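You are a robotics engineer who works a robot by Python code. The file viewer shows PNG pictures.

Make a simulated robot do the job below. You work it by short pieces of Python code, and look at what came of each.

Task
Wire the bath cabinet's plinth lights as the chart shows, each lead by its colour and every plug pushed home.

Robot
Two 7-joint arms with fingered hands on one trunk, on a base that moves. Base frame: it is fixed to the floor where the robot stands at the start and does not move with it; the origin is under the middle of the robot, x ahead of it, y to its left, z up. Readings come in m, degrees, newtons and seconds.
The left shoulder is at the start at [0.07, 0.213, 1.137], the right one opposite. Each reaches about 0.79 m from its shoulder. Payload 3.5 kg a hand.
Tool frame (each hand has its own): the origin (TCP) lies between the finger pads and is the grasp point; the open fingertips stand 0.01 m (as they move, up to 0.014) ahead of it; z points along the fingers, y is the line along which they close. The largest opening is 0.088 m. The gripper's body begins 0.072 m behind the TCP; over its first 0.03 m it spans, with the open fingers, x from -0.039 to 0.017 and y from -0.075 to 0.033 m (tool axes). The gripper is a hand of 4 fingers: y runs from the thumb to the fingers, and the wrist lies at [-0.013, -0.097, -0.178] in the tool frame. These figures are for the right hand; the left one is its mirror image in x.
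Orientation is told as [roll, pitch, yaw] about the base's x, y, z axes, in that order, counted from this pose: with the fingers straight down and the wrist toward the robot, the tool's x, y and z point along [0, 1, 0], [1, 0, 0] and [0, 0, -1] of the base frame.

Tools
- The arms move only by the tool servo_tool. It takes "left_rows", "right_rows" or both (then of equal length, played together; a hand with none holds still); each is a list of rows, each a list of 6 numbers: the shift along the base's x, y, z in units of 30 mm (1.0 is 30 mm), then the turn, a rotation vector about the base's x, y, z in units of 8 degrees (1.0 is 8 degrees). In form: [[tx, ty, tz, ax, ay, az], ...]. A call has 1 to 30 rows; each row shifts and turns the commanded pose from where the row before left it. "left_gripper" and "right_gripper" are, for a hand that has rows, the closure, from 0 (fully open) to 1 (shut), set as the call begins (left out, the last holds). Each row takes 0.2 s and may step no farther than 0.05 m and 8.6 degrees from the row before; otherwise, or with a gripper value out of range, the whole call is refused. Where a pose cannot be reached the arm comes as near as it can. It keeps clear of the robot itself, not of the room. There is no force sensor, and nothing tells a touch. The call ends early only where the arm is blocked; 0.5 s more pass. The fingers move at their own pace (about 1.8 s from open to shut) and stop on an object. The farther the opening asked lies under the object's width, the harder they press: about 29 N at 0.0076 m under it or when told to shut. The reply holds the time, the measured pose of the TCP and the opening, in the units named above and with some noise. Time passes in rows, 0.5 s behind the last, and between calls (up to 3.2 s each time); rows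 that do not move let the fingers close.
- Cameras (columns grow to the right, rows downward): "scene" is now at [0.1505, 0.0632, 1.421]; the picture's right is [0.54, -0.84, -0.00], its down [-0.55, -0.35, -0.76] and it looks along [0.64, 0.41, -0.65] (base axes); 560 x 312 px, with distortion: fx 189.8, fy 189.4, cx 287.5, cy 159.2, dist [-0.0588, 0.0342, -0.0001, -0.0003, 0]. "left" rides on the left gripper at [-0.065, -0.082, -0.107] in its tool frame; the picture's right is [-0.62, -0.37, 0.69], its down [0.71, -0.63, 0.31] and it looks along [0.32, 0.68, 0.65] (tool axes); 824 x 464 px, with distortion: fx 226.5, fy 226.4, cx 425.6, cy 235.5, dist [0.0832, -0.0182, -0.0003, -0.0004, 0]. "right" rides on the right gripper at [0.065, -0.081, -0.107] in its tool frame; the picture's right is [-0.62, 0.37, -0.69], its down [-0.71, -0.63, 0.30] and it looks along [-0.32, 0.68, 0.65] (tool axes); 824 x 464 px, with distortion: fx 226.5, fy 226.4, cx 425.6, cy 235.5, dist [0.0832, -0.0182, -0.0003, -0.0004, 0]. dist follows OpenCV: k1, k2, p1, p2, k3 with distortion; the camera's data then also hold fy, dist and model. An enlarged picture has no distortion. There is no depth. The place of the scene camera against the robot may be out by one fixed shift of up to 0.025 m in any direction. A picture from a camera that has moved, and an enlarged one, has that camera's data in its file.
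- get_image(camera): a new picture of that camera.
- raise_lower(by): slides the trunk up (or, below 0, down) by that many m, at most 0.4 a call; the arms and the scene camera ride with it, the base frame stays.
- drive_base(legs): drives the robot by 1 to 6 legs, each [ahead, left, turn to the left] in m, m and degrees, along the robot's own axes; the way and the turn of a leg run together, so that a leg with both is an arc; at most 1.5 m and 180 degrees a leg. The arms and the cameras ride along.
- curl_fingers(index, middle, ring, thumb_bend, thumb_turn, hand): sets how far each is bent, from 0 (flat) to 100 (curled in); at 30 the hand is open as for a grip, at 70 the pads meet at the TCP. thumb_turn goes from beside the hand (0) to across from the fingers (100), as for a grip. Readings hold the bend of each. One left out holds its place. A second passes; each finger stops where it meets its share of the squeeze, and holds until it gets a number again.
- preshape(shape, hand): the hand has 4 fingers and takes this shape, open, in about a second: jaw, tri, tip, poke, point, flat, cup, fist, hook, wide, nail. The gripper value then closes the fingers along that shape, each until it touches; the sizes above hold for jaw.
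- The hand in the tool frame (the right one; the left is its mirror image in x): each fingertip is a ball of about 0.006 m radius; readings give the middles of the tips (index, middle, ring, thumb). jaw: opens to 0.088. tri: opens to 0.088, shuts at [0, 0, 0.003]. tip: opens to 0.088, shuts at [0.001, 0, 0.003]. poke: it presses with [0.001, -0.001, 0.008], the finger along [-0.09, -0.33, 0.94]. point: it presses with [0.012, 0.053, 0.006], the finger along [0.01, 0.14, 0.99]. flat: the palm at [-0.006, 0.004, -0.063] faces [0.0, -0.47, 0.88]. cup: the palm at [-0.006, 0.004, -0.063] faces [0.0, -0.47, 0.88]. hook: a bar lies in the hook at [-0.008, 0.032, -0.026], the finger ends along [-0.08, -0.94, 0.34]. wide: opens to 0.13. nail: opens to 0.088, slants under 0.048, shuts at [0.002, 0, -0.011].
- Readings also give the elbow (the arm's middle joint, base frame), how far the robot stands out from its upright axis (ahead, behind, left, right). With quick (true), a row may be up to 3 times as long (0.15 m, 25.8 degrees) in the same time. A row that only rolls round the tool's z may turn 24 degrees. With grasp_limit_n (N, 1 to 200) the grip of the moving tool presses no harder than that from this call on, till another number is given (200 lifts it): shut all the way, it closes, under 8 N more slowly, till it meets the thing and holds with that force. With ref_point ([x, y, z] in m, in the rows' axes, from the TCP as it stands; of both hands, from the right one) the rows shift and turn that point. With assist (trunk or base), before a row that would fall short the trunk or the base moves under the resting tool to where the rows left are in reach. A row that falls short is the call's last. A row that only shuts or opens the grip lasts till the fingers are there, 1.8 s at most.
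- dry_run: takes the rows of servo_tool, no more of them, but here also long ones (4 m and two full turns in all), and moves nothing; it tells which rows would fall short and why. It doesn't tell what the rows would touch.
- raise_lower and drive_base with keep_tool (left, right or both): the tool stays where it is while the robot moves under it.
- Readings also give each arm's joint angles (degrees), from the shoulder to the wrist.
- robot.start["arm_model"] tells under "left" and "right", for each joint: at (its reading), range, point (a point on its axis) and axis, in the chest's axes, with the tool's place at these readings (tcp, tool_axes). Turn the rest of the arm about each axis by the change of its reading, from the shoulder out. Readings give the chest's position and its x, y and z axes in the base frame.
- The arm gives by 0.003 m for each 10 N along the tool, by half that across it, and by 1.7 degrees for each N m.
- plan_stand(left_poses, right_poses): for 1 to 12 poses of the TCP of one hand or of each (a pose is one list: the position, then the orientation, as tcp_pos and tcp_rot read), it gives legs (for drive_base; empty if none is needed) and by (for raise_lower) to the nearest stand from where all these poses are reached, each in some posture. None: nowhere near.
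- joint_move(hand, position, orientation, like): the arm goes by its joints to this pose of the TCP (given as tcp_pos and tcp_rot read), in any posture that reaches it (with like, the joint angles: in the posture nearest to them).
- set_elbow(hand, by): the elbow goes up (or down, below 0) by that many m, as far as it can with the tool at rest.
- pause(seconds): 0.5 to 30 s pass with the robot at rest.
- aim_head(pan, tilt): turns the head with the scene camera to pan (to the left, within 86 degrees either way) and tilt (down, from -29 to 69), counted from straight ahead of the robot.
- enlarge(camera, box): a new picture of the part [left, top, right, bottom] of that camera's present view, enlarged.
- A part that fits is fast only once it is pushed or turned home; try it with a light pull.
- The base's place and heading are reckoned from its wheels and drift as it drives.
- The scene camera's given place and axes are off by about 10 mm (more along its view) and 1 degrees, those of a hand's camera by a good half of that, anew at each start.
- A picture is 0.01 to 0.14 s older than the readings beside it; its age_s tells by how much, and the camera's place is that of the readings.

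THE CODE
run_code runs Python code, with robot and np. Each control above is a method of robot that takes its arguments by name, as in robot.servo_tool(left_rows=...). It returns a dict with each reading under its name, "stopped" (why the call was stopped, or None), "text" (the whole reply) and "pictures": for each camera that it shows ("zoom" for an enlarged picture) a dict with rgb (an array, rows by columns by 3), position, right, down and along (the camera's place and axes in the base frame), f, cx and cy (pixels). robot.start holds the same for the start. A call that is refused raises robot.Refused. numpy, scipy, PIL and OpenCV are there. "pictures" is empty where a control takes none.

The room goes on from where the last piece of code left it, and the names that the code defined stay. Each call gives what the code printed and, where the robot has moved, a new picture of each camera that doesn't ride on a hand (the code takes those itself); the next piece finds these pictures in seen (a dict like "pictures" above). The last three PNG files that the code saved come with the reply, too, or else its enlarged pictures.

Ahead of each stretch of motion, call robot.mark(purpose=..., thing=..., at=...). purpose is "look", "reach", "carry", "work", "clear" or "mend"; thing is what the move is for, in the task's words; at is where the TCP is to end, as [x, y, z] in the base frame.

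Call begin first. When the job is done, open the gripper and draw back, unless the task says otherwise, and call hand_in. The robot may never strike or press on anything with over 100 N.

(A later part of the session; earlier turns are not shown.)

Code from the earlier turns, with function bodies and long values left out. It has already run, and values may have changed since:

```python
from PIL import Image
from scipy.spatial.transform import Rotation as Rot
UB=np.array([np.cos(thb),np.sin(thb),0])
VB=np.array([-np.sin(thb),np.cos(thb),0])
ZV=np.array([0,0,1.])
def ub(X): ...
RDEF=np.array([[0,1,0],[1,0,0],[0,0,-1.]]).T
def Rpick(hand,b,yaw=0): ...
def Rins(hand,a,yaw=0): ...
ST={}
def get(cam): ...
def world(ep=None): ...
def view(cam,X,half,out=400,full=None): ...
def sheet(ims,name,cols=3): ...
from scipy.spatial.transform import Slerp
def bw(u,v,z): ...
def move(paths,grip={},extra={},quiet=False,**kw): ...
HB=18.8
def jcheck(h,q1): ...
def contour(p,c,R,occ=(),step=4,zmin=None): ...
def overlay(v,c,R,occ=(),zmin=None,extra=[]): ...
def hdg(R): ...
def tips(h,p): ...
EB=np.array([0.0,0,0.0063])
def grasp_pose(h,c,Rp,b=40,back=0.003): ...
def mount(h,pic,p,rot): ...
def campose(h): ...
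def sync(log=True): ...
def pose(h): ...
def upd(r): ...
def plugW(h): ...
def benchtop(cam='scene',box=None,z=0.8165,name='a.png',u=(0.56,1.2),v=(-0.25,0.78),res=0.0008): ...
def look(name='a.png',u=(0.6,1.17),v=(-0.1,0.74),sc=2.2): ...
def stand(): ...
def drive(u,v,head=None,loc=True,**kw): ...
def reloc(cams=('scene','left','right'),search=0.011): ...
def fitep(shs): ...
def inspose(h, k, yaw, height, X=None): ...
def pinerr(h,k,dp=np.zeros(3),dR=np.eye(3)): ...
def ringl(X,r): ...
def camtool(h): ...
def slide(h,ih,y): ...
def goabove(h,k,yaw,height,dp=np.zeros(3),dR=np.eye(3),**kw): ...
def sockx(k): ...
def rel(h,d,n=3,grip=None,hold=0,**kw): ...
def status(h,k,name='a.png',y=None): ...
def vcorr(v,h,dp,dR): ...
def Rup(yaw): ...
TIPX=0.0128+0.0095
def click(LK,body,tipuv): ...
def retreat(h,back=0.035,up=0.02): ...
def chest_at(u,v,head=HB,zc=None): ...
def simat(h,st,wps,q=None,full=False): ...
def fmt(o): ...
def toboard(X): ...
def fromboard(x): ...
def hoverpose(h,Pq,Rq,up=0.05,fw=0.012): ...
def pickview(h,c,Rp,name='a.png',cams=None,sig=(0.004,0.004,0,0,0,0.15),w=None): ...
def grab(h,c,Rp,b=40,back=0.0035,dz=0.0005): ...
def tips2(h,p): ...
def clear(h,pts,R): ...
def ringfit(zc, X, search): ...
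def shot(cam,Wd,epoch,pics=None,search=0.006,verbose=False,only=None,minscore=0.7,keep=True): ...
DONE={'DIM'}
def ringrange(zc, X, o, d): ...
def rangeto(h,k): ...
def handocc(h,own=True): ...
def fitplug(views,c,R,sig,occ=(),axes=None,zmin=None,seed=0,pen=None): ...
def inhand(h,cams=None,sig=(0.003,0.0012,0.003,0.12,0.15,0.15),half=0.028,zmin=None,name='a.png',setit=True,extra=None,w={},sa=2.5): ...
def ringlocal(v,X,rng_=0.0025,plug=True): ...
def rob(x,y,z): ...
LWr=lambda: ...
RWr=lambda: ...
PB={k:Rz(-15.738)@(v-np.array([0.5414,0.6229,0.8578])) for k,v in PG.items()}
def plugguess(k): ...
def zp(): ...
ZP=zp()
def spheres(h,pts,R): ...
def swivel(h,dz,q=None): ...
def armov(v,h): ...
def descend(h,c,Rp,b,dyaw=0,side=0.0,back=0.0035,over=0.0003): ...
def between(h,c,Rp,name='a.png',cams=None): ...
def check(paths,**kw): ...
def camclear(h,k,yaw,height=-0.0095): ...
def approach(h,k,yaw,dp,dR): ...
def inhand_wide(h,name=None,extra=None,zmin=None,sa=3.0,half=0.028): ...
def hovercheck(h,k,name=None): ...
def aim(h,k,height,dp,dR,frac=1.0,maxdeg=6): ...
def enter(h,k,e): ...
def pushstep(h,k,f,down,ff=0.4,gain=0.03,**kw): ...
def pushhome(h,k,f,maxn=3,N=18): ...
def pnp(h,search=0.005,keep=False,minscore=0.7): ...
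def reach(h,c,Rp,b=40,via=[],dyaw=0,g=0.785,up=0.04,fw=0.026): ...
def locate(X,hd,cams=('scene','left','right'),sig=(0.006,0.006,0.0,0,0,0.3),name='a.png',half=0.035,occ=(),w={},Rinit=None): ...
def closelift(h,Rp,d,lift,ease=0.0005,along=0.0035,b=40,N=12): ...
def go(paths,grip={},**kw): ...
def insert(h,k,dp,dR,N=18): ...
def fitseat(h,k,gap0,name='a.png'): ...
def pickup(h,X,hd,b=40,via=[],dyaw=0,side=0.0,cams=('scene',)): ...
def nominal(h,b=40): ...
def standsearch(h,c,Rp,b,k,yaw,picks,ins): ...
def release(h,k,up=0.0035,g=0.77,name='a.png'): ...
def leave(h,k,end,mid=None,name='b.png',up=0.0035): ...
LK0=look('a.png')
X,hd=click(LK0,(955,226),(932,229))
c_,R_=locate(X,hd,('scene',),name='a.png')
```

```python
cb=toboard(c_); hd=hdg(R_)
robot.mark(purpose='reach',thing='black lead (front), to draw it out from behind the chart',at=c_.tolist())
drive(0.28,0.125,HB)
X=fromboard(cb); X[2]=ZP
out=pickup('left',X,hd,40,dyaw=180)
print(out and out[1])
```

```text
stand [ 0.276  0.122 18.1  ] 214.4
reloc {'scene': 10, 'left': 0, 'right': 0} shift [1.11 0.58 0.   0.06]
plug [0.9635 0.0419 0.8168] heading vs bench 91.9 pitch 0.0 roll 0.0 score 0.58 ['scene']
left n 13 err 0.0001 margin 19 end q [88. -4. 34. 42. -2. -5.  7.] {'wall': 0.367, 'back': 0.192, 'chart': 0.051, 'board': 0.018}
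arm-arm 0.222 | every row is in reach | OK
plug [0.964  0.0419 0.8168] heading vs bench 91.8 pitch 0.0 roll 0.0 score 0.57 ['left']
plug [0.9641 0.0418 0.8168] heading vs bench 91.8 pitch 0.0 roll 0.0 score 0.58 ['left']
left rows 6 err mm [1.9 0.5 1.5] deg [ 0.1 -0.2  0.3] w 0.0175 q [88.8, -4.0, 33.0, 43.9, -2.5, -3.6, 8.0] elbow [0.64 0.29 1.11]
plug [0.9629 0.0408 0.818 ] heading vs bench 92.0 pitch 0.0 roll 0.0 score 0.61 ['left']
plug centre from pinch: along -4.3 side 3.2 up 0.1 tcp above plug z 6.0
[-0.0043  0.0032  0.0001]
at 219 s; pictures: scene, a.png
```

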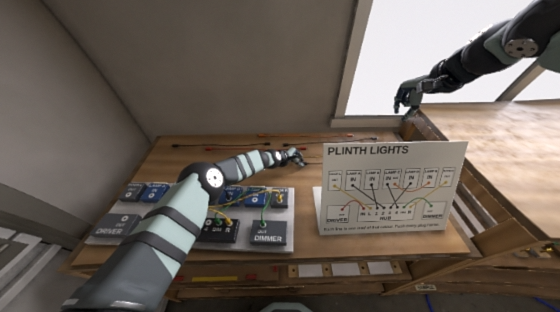

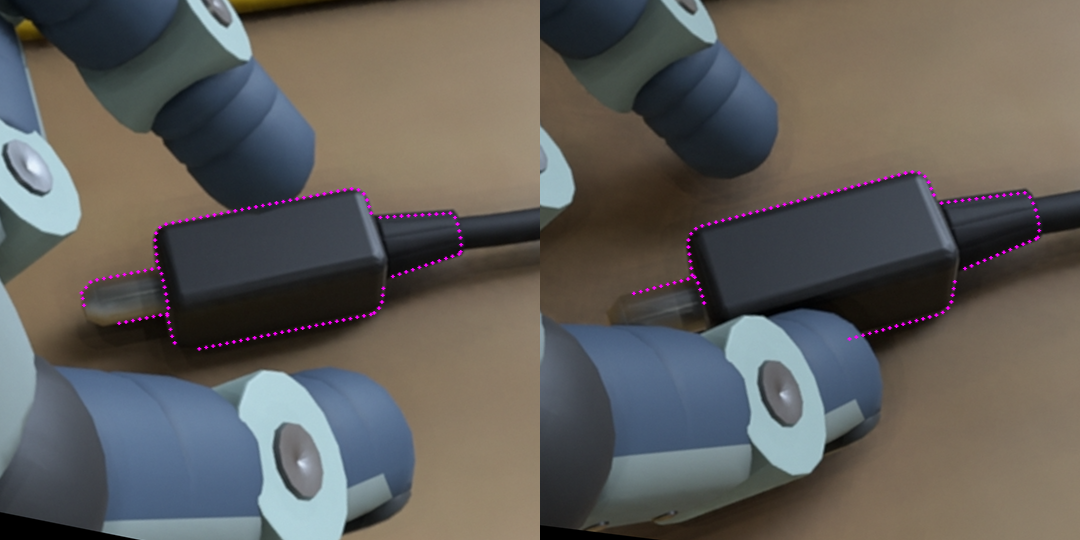

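```python
R3_,d=out
robot.mark(purpose='carry',thing='black lead (front), drawn out from behind the chart',at=bw(0.945,0.40,ZP+0.005).tolist())
rel('left',R3_[:,1]*0.002-R3_[:,0]*0.002-0.0006*ZV,1,grip=1.0,hold=1,grasp_limit_n=12)
p,Rr=pose('left'); zg=p[2]
move({'left':[(p+0.012*ZV+0.004*VB,Rr,1.5),(p+0.018*ZV+0.05*VB-0.004*UB,Rr)]},vmax=0.025)
p,Rr=pose('left'); v=view('left',p+Rr@EB,0.035,540); sheet([v],'a.png',1); print(ST['left_width'],zg-ZP)
```

```text
left rows 5 err mm [-0.8  1.1 -0.2] deg [ 0.1 -0.1 -0. ] w 0.0085 q [95.5, 4.2, 31.4, 57.0, -5.9, -0.5, 6.2] elbow [0.64 0.33 1.14]
0.0085 0.0055532643885015665
at 222 s; pictures: scene, a.png
```

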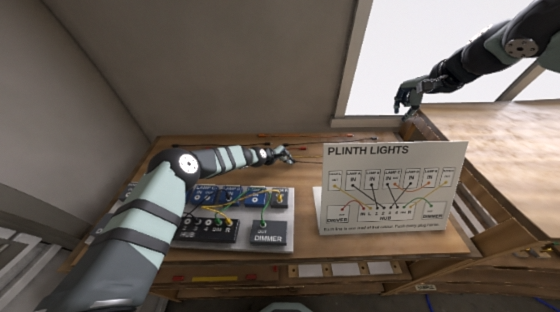

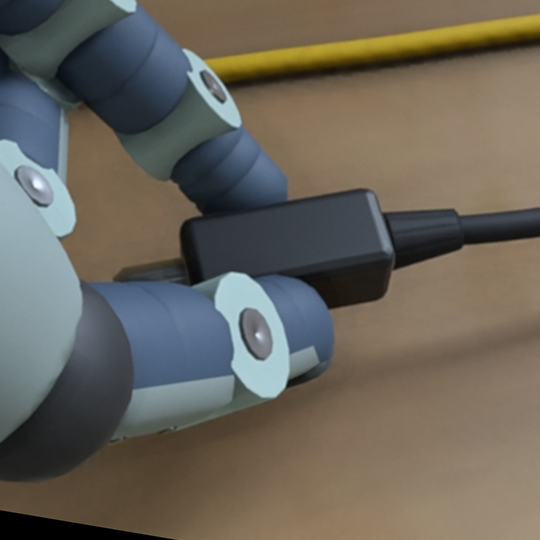

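```python
drive(0.282,0.36,HB)
p,Rr=pose('left'); print(ub(p))
Pd=bw(0.945,0.40,zg+0.0003); Rd=Rpick('left',40,HB)
go({'left':[(Pd+0.012*ZV-0.012*VB,Rd),(Pd,Rd,2)]},vmax=0.025)
p,Rr=pose('left'); v=view('left',p+Rr@EB,0.035,540); print(ST['left_width'],p[2]-ZP)
LK=look('b.png'); sheet([v],'a.png',1)
```

```text
stand [ 0.278  0.357 19.   ] 223.9
reloc {'scene': 12, 'left': 0, 'right': 1} shift [-0.38  4.72  0.    0.11]
[0.966  0.3437 0.8391]
left n 6 err 0.0002 margin 28 end q [ 96.  12.  28.  63. -14.  -1.   1.] {'wall': 0.133, 'back': 0.194, 'chart': 0.352, 'board': 0.02}
arm-arm 0.31 | every row is in reach | OK
0.0092 0.005985955783364472
at 226 s; pictures: scene, b.png, a.png
```

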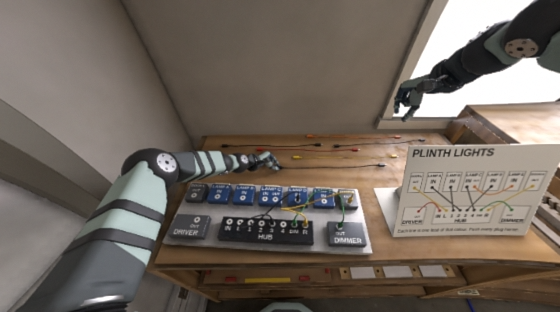

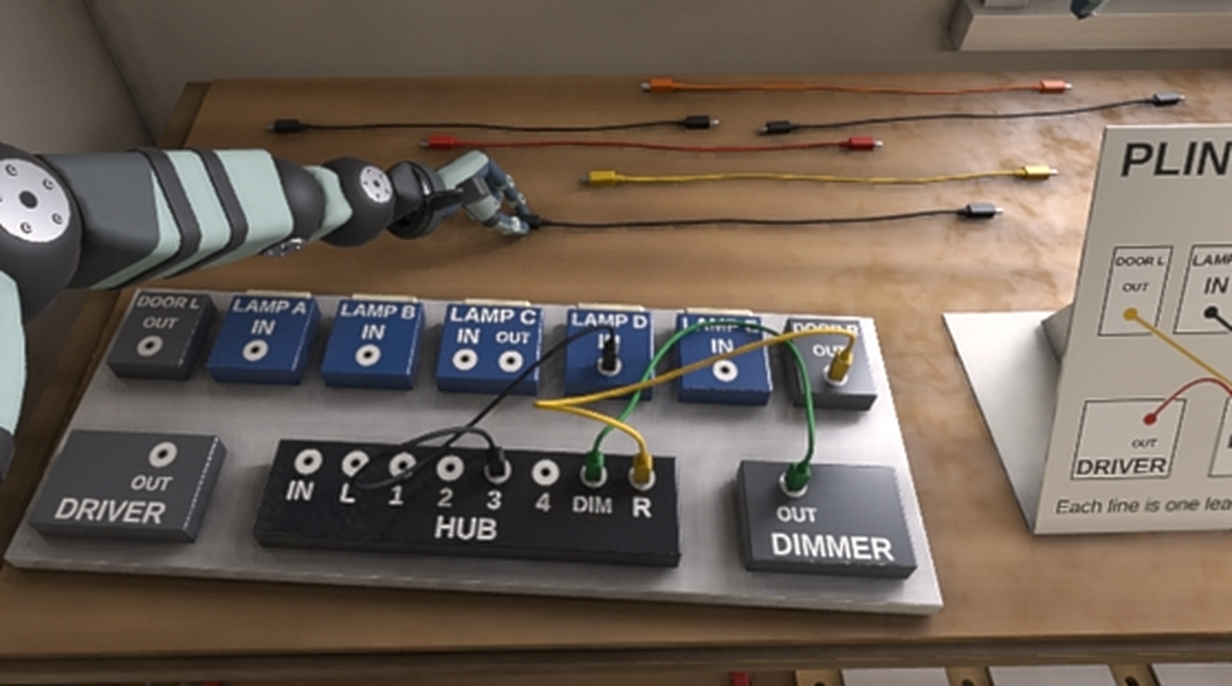

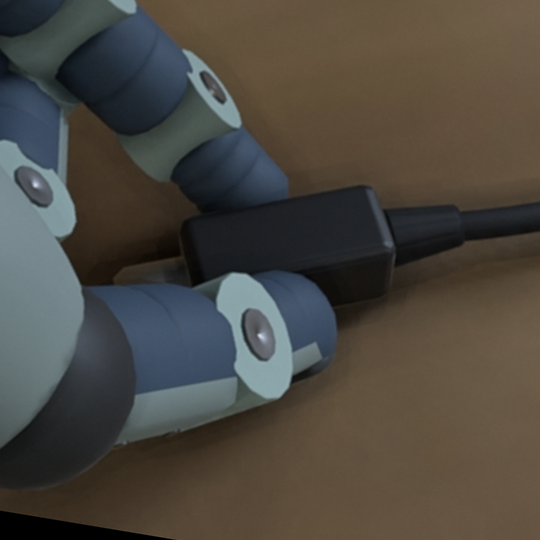

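```python
p,Rr=pose('left'); Xp=p+Rr@EB; Xp[2]=ZP
robot.mark(purpose='clear',thing='black lead (front)',at=LWr()[0].tolist())
rel('left',0.0005*ZV,1,grip=0.785,hold=1)
go({'left':[(p+0.035*ZV,Rr,1.5),(p+0.15*ZV+0.07*VB-0.02*UB,Rpick('left',25,HB)),LWr()]})
robot.mark(purpose='reach',thing='black lead, plug for LAMP C IN',at=Xp.tolist())
out=pickup('right',Xp-0.002*VB,HB+90,40,via=[(bw(0.92,0.22,1.10),Rpick('right',20,HB+5))])
print(out and out[1])
```

```text
left n 16 err 0.0001 margin 7 end q [163.  18.   1.  97.   7. -30. -25.] {'wall': 0.094, 'back': 0.208, 'chart': 0.392, 'board': 0.027}
arm-arm 0.31 | every row is in reach | OK
plug [0.9451 0.393  0.8168] heading vs bench 89.6 pitch 0.0 roll 0.0 score 0.51 ['scene']
right n 19 err 0.0001 margin 19 end q [ 85.  11.  57.  57.   7.   1. -18.] {'wall': 0.435, 'back': 0.209, 'chart': 0.096, 'board': 0.018}
arm-arm 0.228 | every row is in reach | OK
plug [0.9444 0.3933 0.8168] heading vs bench 89.1 pitch 0.0 roll 0.0 score 0.65 ['right']
plug [0.946  0.3938 0.8144] heading vs bench 89.5 pitch 0.0 roll 0.0 score 0.65 ['right']
right rows 6 err mm [-0.6 -1.7  1.8] deg [-0.2  0.2  0.1] w 0.0204 q [86.4, 11.5, 56.3, 59.5, 7.6, 1.9, -16.9] elbow [0.65 0.11 1.1 ]
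plug [0.945  0.3924 0.8153] heading vs bench 89.4 pitch 0.0 roll 0.0 score 0.59 ['right']
plug centre from pinch: along 3.8 side -0.9 up -1.8 tcp above plug z 5.2
[ 0.0038 -0.0009 -0.0018]
at 238 s; pictures: scene, a.png
```

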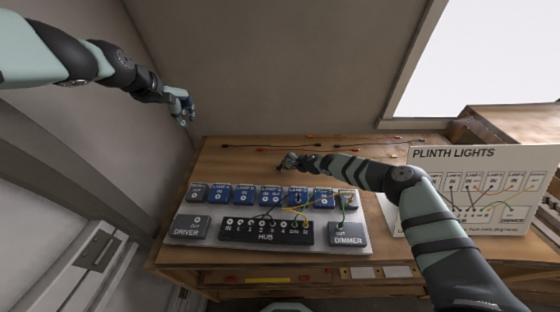

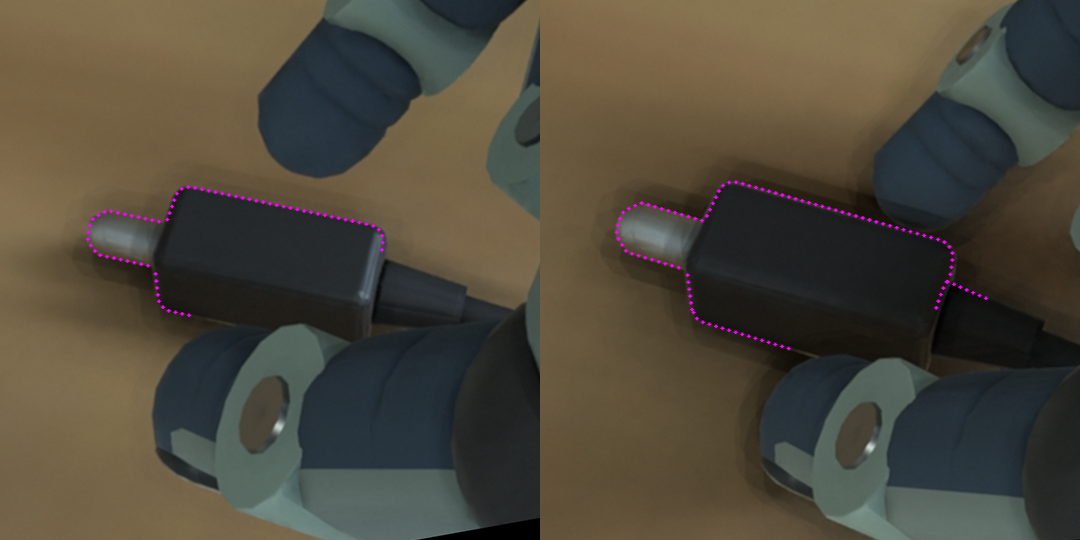

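```python
R3_,d=out
nominal('right',40)
robot.mark(purpose='carry',thing='black lead, plug for LAMP C IN',at=inspose('right','Cin',87,0.03)[0].tolist())
ok=closelift('right',R3_,d,0.04*ZV+0.04*VB,ease=-0.0014); print(ok,ST['right_width'])
for yaw in (72,80,87,95): print(camclear('right','Cin',yaw))
```

```text
right in hand c [ 2.2 -0.2  8. ] a 49.5 ytilt -3.0 roll -4.3 up 0.2 along 2.8 score 0.66
True 0.0094
yaw 72 cam (board) [-0.101 -0.028  0.037] clear 0.020 plugs 0.037
yaw 80 cam (board) [-0.093 -0.049  0.037] clear 0.020 plugs 0.037
yaw 87 cam (board) [-0.083 -0.066  0.037] clear 0.020 plugs 0.023
yaw 95 cam (board) [-0.07  -0.083  0.037] clear 0.020 plugs 0.006
at 240 s; pictures: scene, a.png
```

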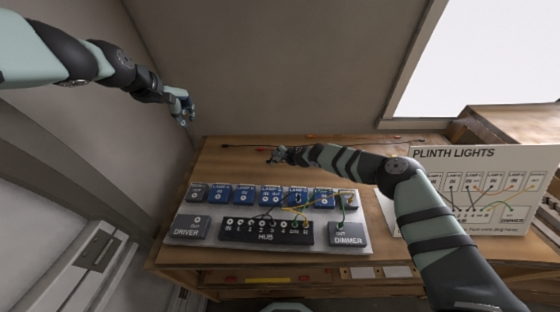

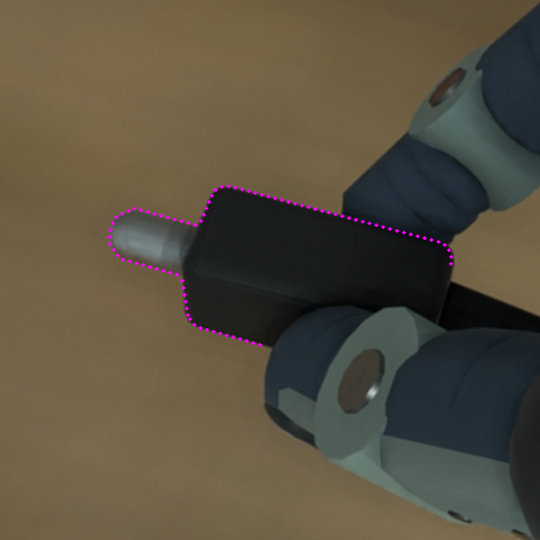

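```python
k='Cin'; yaw=80
p,Rr=pose('right'); Pi,Ri=inspose('right',k,yaw,0.03)
sl=Slerp([0,1],Rot.from_matrix([Rr,Ri])); S_=lambda t: sl(t).as_matrix()
path={'right':[(bw(0.935,0.51,0.89),S_(0.15)),(bw(0.86,0.50,1.0),S_(0.6)),(Pi+0.09*ZV+0.015*UB+0.015*VB,Ri),(Pi,Ri,1.6)]}
if check(path):
    move(path)
    dp,dR,e=hovercheck('right',k,'a.png'); LK=look('b.png')
```

```text
right n 25 err 0.0002 margin 8 end q [131. -15.  36. 117.  12.  47. -68.] {'wall': 0.297, 'back': 0.212, 'chart': 0.127, 'board': 0.059}
arm-arm 0.124 | every row is in reach | OK
right rows 25 err mm [-2.  -1.1 -0.3] deg [ 0.1  0.2 -0. ] w 0.0074 q [128.3, -11.8, 38.8, 117.7, 13.9, 48.2, -71.1] elbow [0.59 0.22 1.3 ]
pnp 8 [ 1.1  1.7 -1.3] ring 0.54 [-0.1  0.  -0. ] 1.02
right in hand c [3.6 0.3 8. ] a 53.4 ytilt 3.5 roll -2.6 up 0.8 along 3.9 score 0.71
Cin pin tip - socket (u,v,z) mm [-2.7  4.4 27.5] tilt [-2.9  7.1]
at 246 s; pictures: scene, a.png, b.png
```

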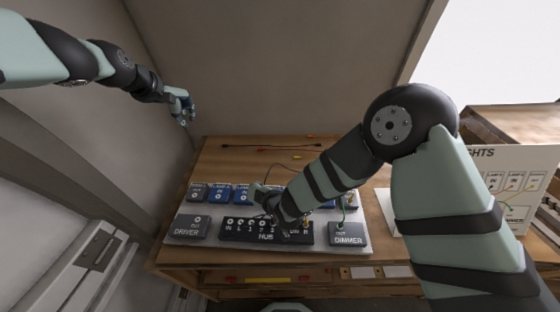

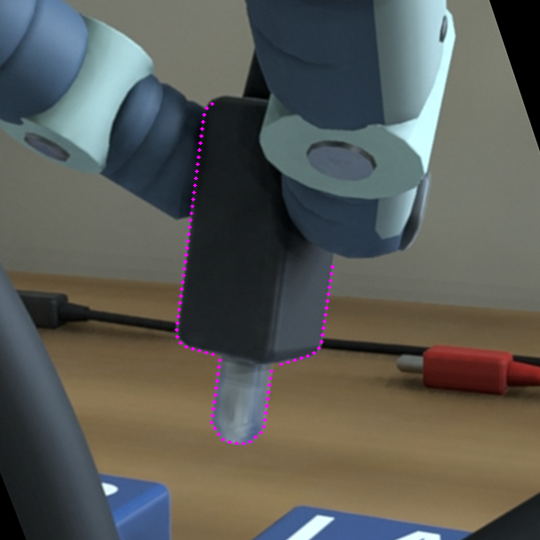

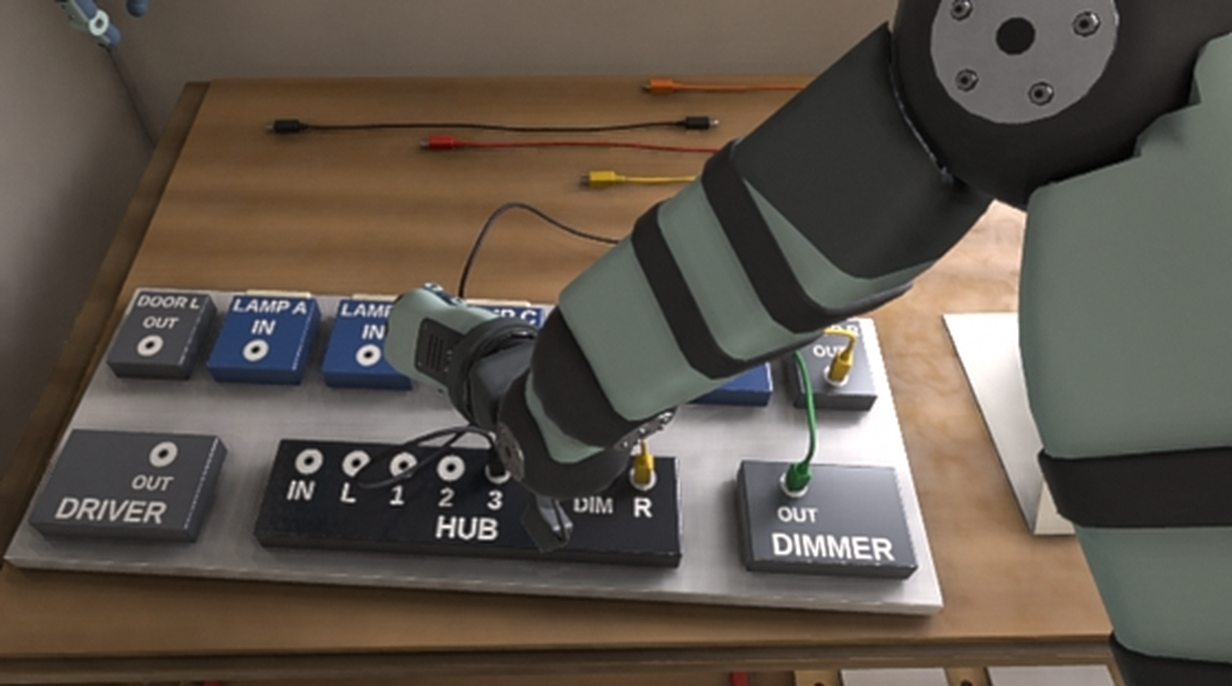

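```python
f_=get('right'); Image.fromarray(f_['rgb']).resize((1648,928),Image.LANCZOS).save('a.png'); print({k:v for k,v in ST.items() if 'right' in k})
```

```text
{'right_tcp_pos': [0.5802, 0.6595, 0.9159], 'right_tcp_rot': [-49.4, -3.3, 98.8], 'right_width': 0.0074, 'right_shape': 'tip', 'right_bend': [66.0, 100.0, 100.0, 67.0, 100.0], 'right_fingertips': [[0.0005, 0.0099, 0.0025], [-0.0066, -0.0016, -0.0488], [-0.0211, -0.0042, -0.054], [0.0014, -0.0114, 0.003]], 'right_joint angles': [128.3, -11.8, 38.8, 117.7, 13.9, 48.2, -71.1], 'right_elbow': [0.4851, 0.4018, 1.2994], "right joints allow a turn about the tool's z of": [70.0, -40.0]}
at 246 s; pictures: a.png
```

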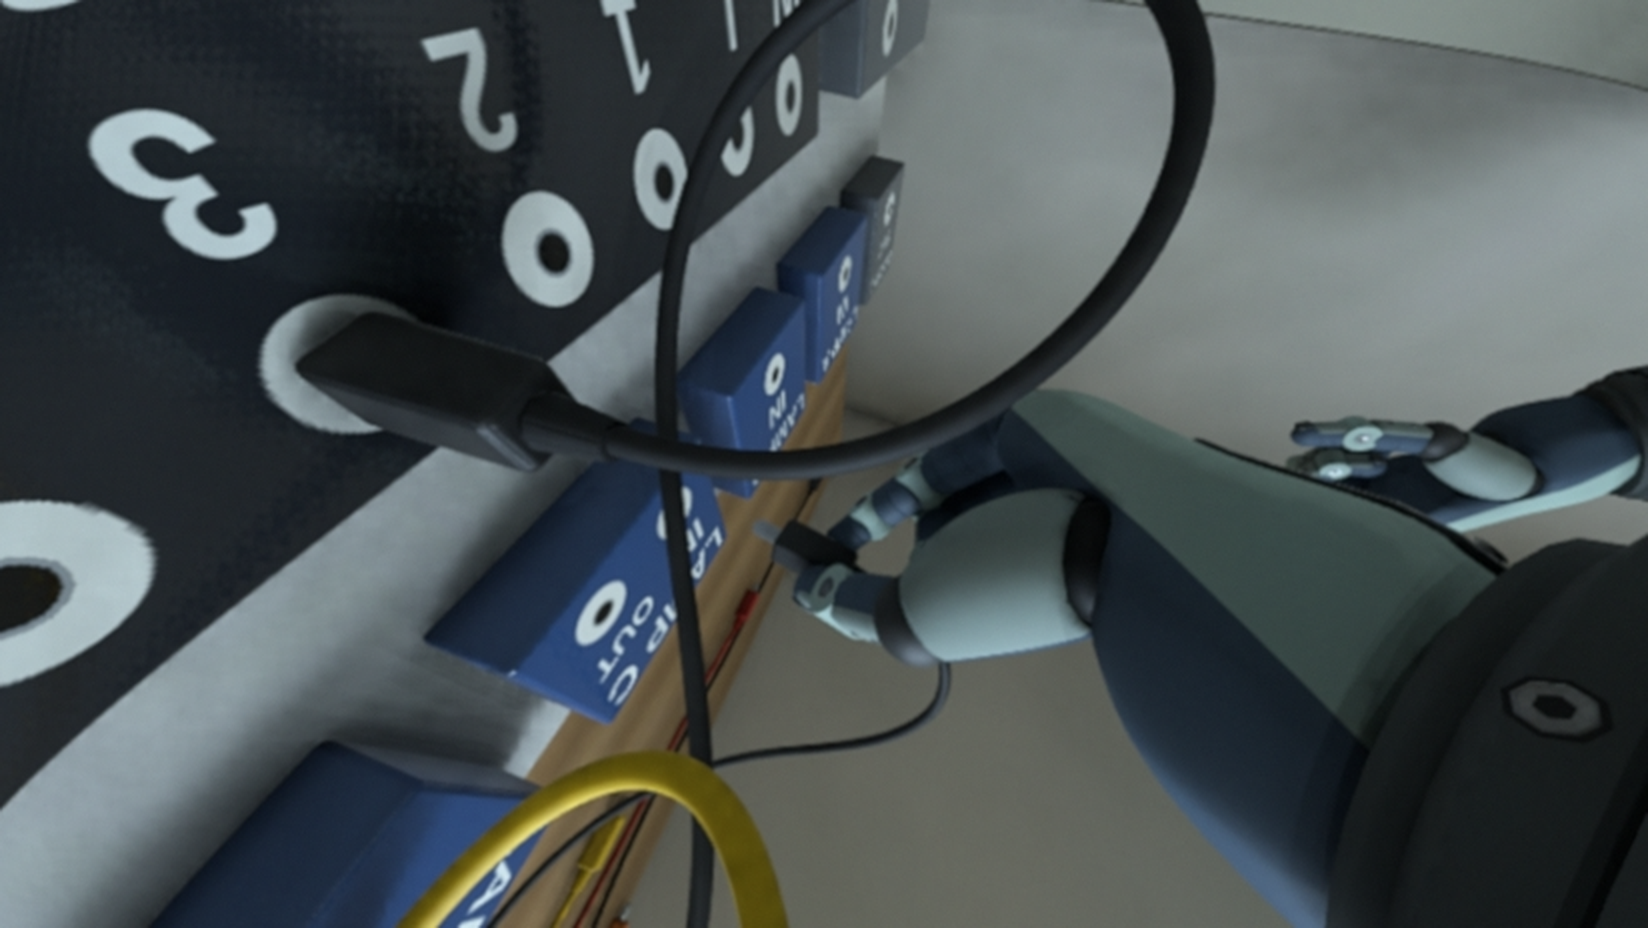

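```python
f=insert('right','Cin',dp,dR); print(f and {a:f[a] for a in('gap','lean','score')},ST['right_width'])
```

```text
pnp 9 [-0.8  0.9 -0.5] ring 0.82 [-0.1  0.1 -0. ] 1.008
right in hand c [3.7 0.1 7.7] a 53.3 ytilt 3.2 roll -2.9 up 1.1 along 3.8 score 0.58
Cin pin tip - socket (u,v,z) mm [ 0.1 -0.3  2.7] tilt [-1.   2.3]
pnp 9 [-0.3  0.7  0.8] Cin gap 8.3 mm lean [ 2.9 -3.3] tcp [-2.3 -0.2 27.7] inh [ 3.2 -0.1  6.7] score 0.61 ring 0.67 [-0.2  0.3  0.1] 0.98
{'gap': np.float64(0.008258700884814507), 'lean': array([ 0.0664, -0.0387,  0.    ]), 'score': 0.61} 0.0071
at 248 s; pictures: scene, a.png
```

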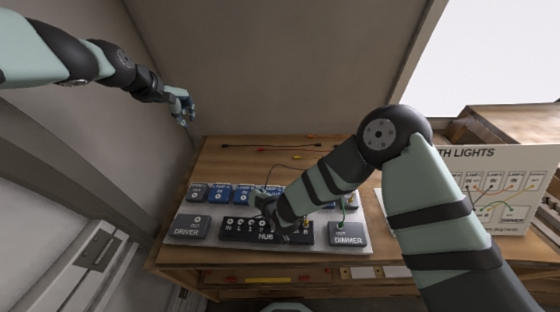

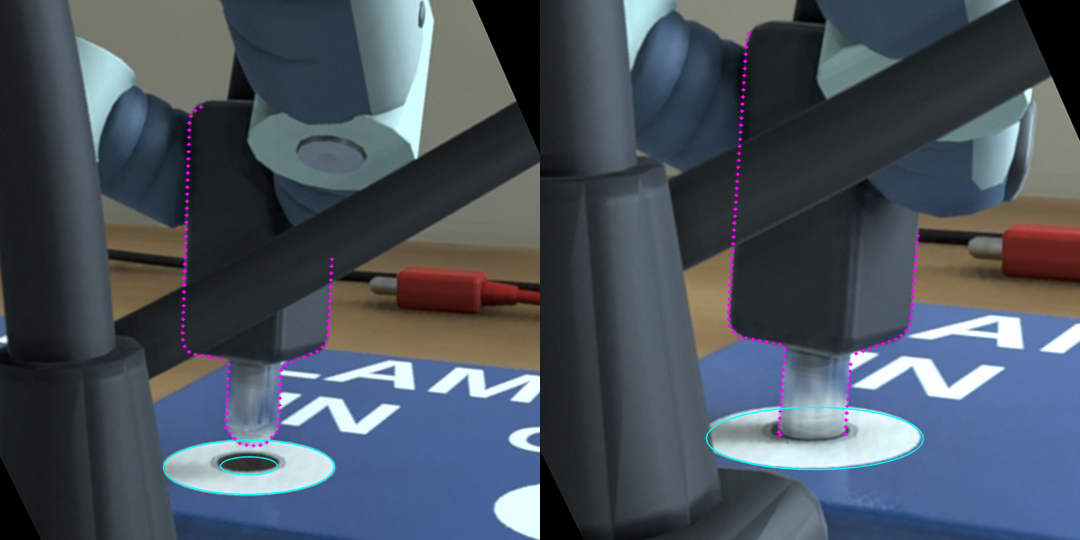

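```python
f,ims=pushhome('right','Cin',f,maxn=2); sheet(ims,'a.png',len(ims)); print({a:f[a] for a in('gap','lean','score')},ST['right_width'])
```

```text
step [-1.5  0.7 -6.5]
pnp 10 [-0.8  0.5 -0.5] Cin gap 4.9 mm lean [1.6 0.5] tcp [-4.2  0.9 23.6] inh [1.7 0.2 7.4] score 0.34 ring 0.40 [-0.1  0.1  0.1] 1.004
  step [-0.7 -1.3 -3.1]
pnp 9 [-0.3 -0.1 -0.4] Cin gap 4.5 mm lean [2.4 4.2] tcp [-4.3  0.4 22.3] inh [1.  1.1 7. ] score 0.41 ring 0.46 [-0.3  0.3 -0. ] 0.98
{'gap': np.float64(0.004467617509061217), 'lean': array([0.0158, 0.0839, 0.    ]), 'score': 0.41} 0.0074
at 250 s; pictures: scene, a.png
```

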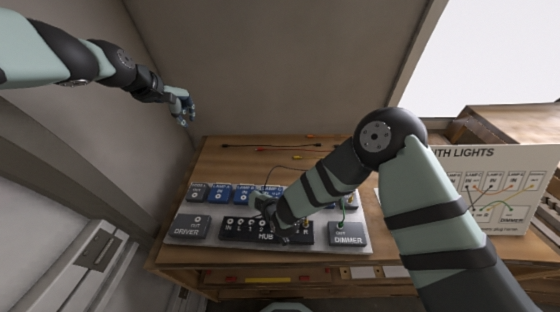

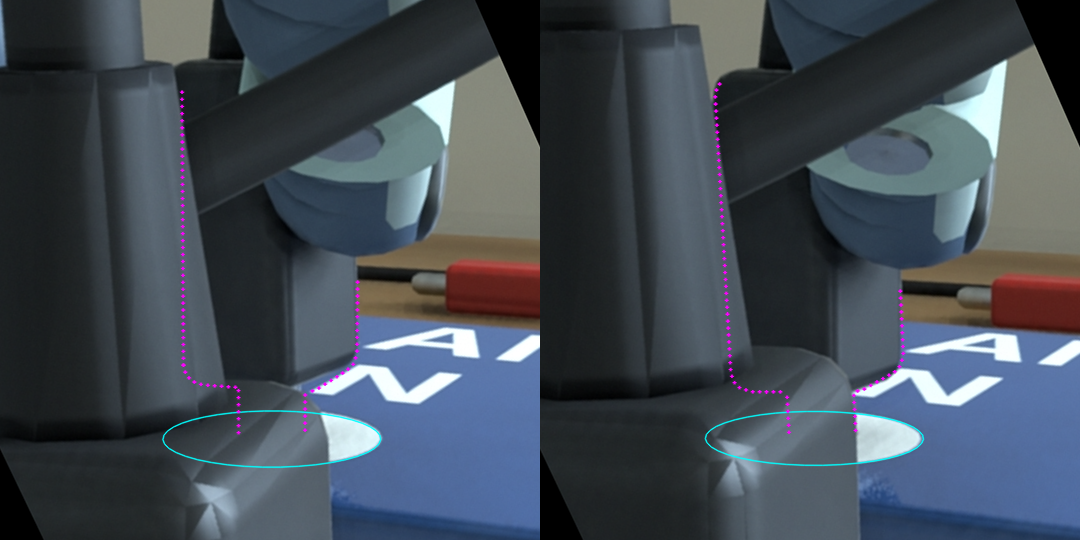

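```python
X=world()['Cin']; vs=[view(c,X+[0,0,0.014],0.028,540) for c in('left','right','scene')]
sheet(vs,'a.png',3); print([v is None for v in vs])
```

```text
[False, False, False]
at 250 s; pictures: a.png
```

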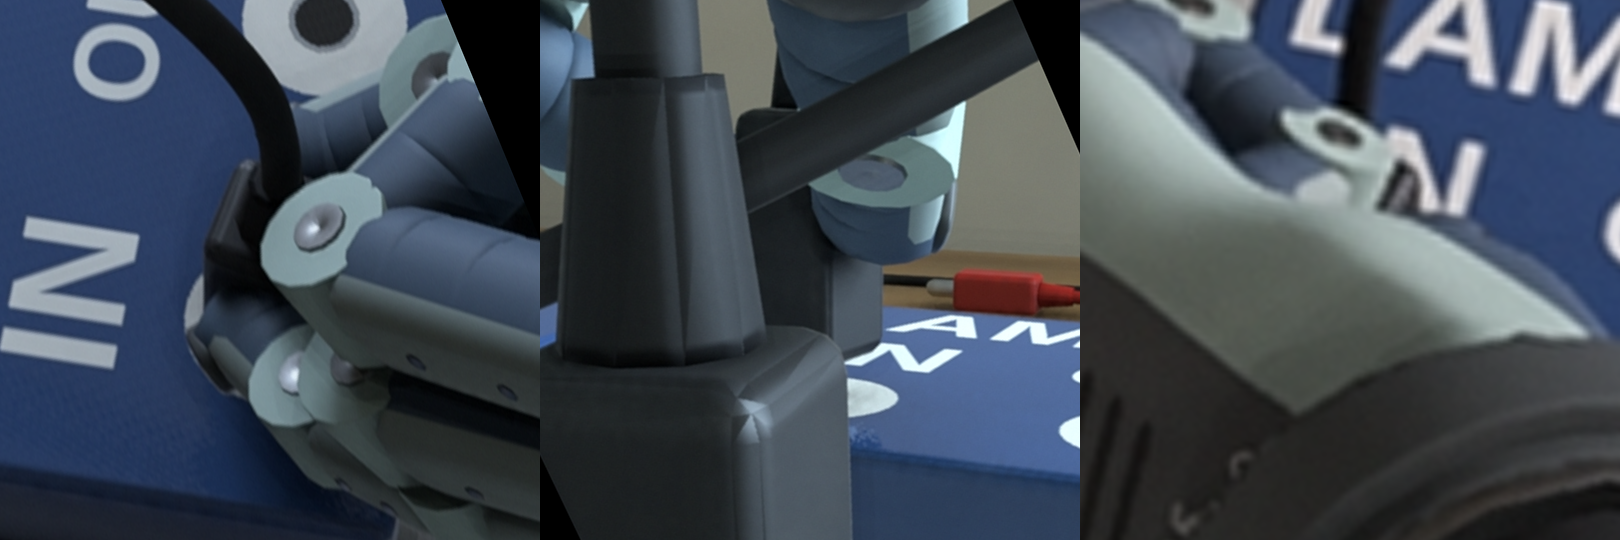

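```python
f['lean']=np.zeros(3); f=pushstep('right','Cin',f,0.003,ff=0.3); X=world()['Cin']
sheet([f['im'],view('right',X+[0,0,0.014],0.028,540),view('left',X+[0,0,0.014],0.028,540)],'a.png',3); print(ST['right_width'],ST['right_fingertips'])
```

```text
step [-0.2 -0.9 -3. ]
pnp 9 [-1.5  0.9  0.6] Cin gap 0.2 mm lean [ 0.6 -0.4] tcp [-4.8  0.3 18.1] inh [0.9 0.3 7.2] score 0.41 ring 0.40 [-0.1  0.1 -0.1] 1.0
0.0074 [[0.0005, 0.0099, 0.0025], [-0.0069, -0.0019, -0.0499], [-0.021, -0.0028, -0.0551], [0.0003, -0.0094, 0.0019]]
at 250 s; pictures: scene, a.png
```

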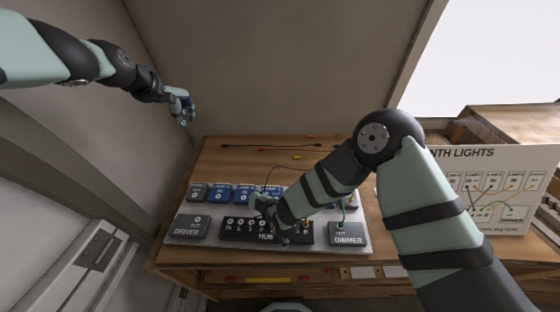

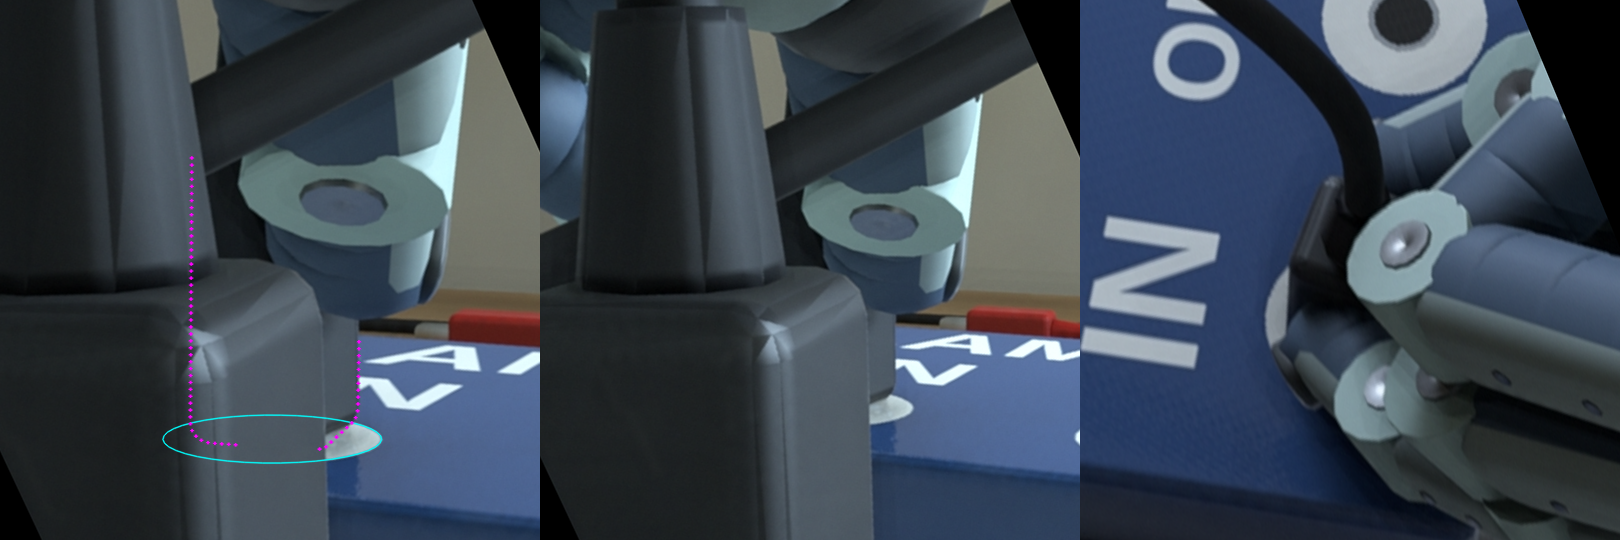

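```python
v=view('right',X+[0,0,0.002]-0.004*VB,0.010,700); sheet([v],'a.png',1)
```

```text
at 250 s; pictures: a.png
```

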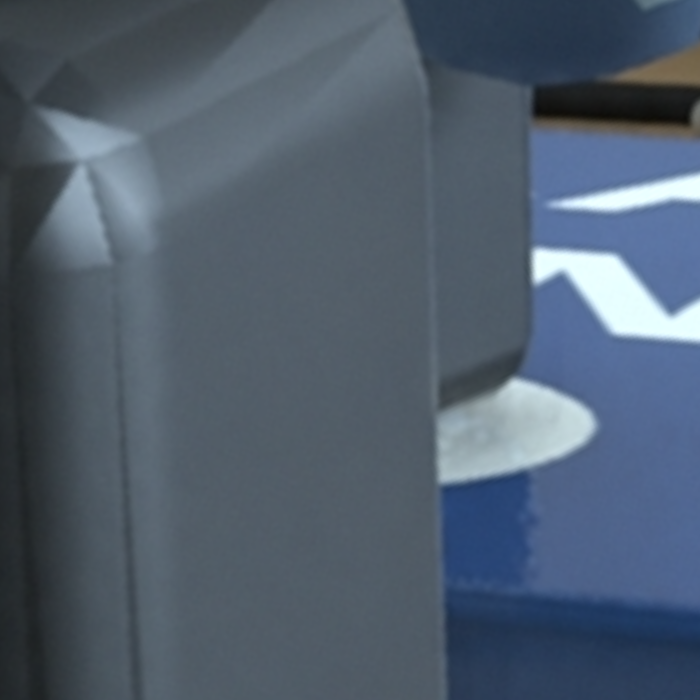

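```python
h='right'; k='Cin'
f=release(h,k,name=None); rt=retreat(h,0.024,0.02)
move({h:[rt]},quiet=True); f=fitseat(h,k,0.001,name=None)
f_=get('right'); sheet([f['im'],np.array(Image.fromarray(f_['rgb']).resize((959,540),Image.LANCZOS))],'a.png',2)
```

```text
pnp 9 [-0.8 -1.7 -0.4] Cin gap 0.5 mm lean [ 3.6 -1. ] tcp [-4.8  0.5 17.9] inh [0.1 0.4 7.4] score 0.39 ring 0.41 [-0.2  0.3 -0. ] 0.984
pnp 7 [-1.5 -0.5 -0.3] Cin gap 0.5 mm lean [-1.2  0.9] tcp [-27.1   4.   37.8] inh [ 2.6  1.4 36.4] score 0.49 ring 0.13 [-1.1  2.3  1.9] 1.0
at 252 s; pictures: scene, a.png
```

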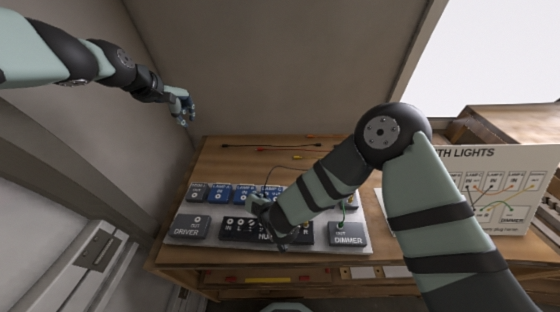

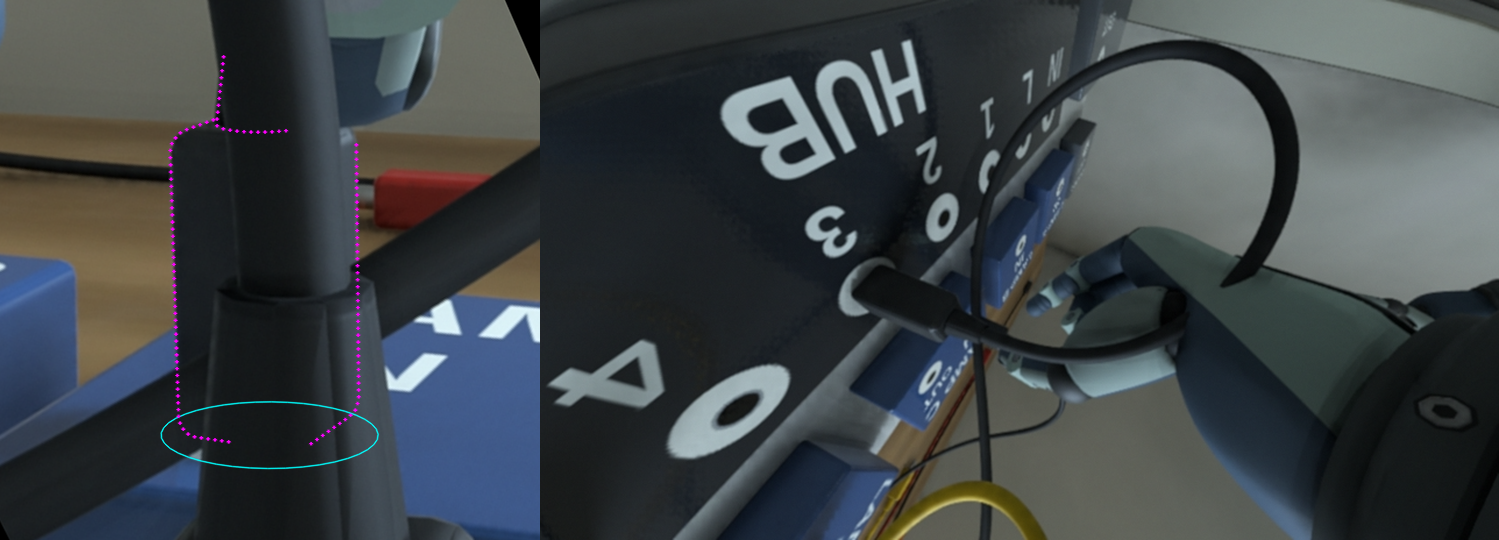

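```python
DONE.add('Cin'); p,Rr=pose('right')
robot.mark(purpose='clear',thing='plug in LAMP C IN',at=RWr()[0].tolist())
go({'right':[(p+[0,0,0.08],Rr),(p+[0,0,0.19]-0.06*VB+0.01*UB,Rins('right',25,HB+45)),RWr()]})
LK=look('a.png')
```

```text
right n 22 err 0.0001 margin 13 end q [146.  44.  52.  84.  63. -21. -58.] {'wall': 0.34, 'back': 0.315, 'chart': 0.114, 'board': 0.052}
arm-arm 0.155 | every row is in reach | OK
at 257 s; pictures: scene, a.png
```

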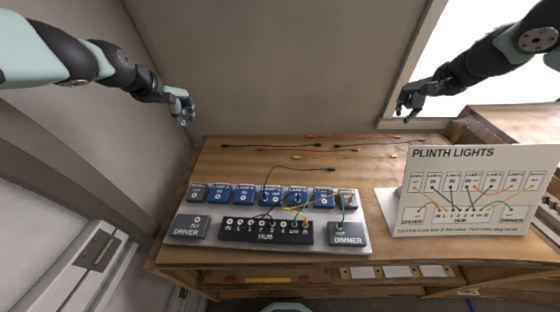

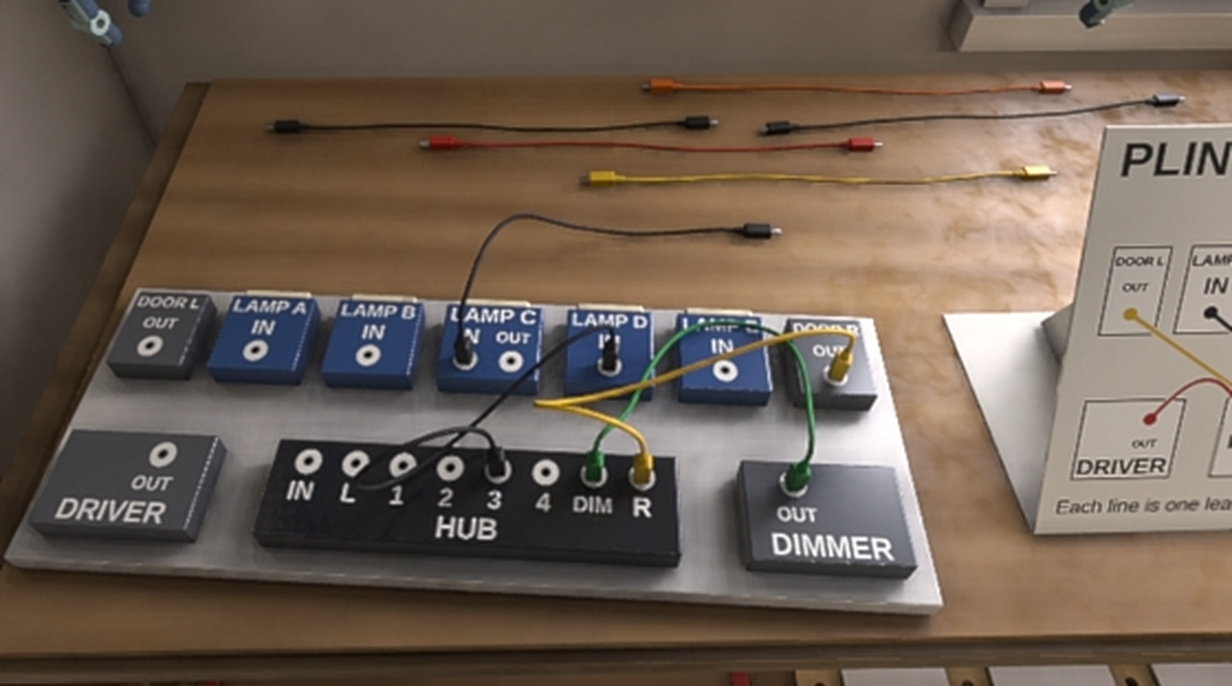

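```python
X,hd=click(LK,(757,231),(780,232))
c_,R_=locate(X,hd,('scene',),name='a.png')
standsearch('left',c_,R_,40,'4',92,[(0.278,0.357),(0.25,0.30),(0.22,0.29),(0.2,0.28),(0.2,0.25)],[None,(0.17,0.29),(0.18,0.28)])
nominal('left',40)
for yaw in (80,87,92,98): print(camclear('left','4',yaw))
```

```text
plug [0.938  0.171  0.8168] heading vs bench -92.5 pitch 0.0 roll 0.0 score 0.53 ['scene']
(0.278, 0.357) FAIL5 q4= 16 w0.19 c0.18 b0.02 ez1.05
(0.25, 0.3) FAIL5 q4= 11 w0.25 c0.18 b0.02 ez1.05
(0.22, 0.29) FAIL29 q4=  3 w0.26 c0.18 b0.02 ez1.03
(0.2, 0.28) FAIL44 q4= 23 w0.27 c0.18 b0.02 ez1.07
(0.2, 0.25) FAIL36 q4= 23 w0.30 c0.18 b0.02 ez1.07
yaw 80 cam (board) [-0.194 -0.     0.038] clear 0.086 plugs 0.130
yaw 87 cam (board) [-0.187  0.018  0.038] clear 0.080 plugs 0.126
yaw 92 cam (board) [-0.18   0.031  0.038] clear 0.074 plugs 0.123
yaw 98 cam (board) [-0.171  0.045  0.038] clear 0.065 plugs 0.120
at 257 s; pictures: a.png
```

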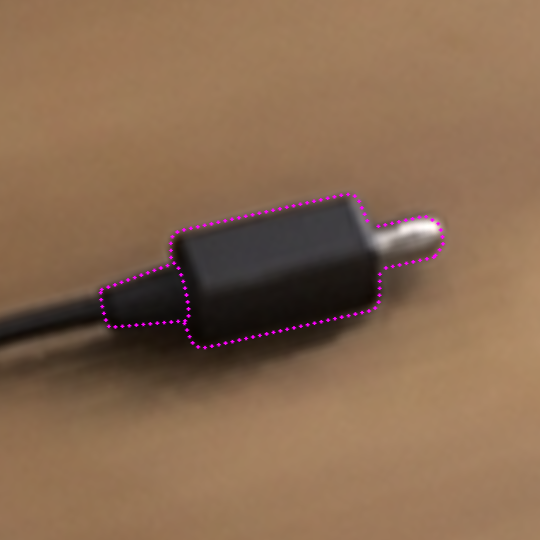

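```python
standsearch('left',c_,R_,40,'4',92,[(0.278,0.29),(0.278,0.27)],[(0.17,0.29),(0.17,0.27)])
cb=toboard(c_); hd=hdg(R_)
robot.mark(purpose='reach',thing='black lead, plug for HUB 4',at=c_.tolist())
drive(0.28,0.285,HB)
X=fromboard(cb); X[2]=ZP
out=pickup('left',X,hd,40,via=[(bw(0.90,0.33,1.06),Rpick('left',25,HB-5))])
print(out and out[1])
```

```text
(0.278, 0.29) m13 q4= 43 w0.26 c0.18 b0.02 ez1.11
     (0.17, 0.29) m19 q4=125 w0.24 c0.18 b0.08 ez1.33 | m23 q4=119 w0.24 c0.32 b0.03 ez1.26
     (0.17, 0.27) m19 q4=125 w0.24 c0.16 b0.08 ez1.33 | m25 q4=119 w0.24 c0.32 b0.03 ez1.26
(0.278, 0.27) m17 q4= 47 w0.28 c0.18 b0.02 ez1.11
     (0.17, 0.29) m19 q4=125 w0.24 c0.20 b0.08 ez1.33 | m24 q4=119 w0.24 c0.32 b0.03 ez1.26
     (0.17, 0.27) m19 q4=125 w0.24 c0.18 b0.08 ez1.33 | m25 q4=119 w0.24 c0.32 b0.03 ez1.26
stand [ 0.285  0.286 18.6  ] 258.9
reloc {'scene': 10, 'left': 6, 'right': 1} shift [ 0.43 -2.37  0.    0.04]
plug [0.9376 0.1694 0.8168] heading vs bench -92.2 pitch 0.0 roll 0.0 score 0.51 ['scene']
left n 20 err 0.0002 margin 8 end q [91. -8. 29. 49. -5. -1. 11.] {'wall': 0.174, 'back': 0.214, 'chart': 0.171, 'board': 0.018}
arm-arm 0.212 | every row is in reach | OK
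plug [0.9387 0.17   0.8168] heading vs bench -92.3 pitch 0.0 roll 0.0 score 0.59 ['left']
plug [0.939  0.1698 0.8162] heading vs bench -92.3 pitch 0.0 roll 0.0 score 0.58 ['left']
left rows 6 err mm [0.6 2.1 1.2] deg [0.4 0.1 0.1] w 0.0186 q [92.3, -8.1, 28.3, 50.4, -5.4, -0.3, 12.0] elbow [0.65 0.44 1.13]
plug [0.9404 0.1699 0.8145] heading vs bench -93.0 pitch 0.0 roll 0.0 score 0.57 ['left']
plug centre from pinch: along 5.3 side 0.4 up -2.9 tcp above plug z 5.4
[ 0.0053  0.0004 -0.0029]
at 265 s; pictures: scene, a.png
```

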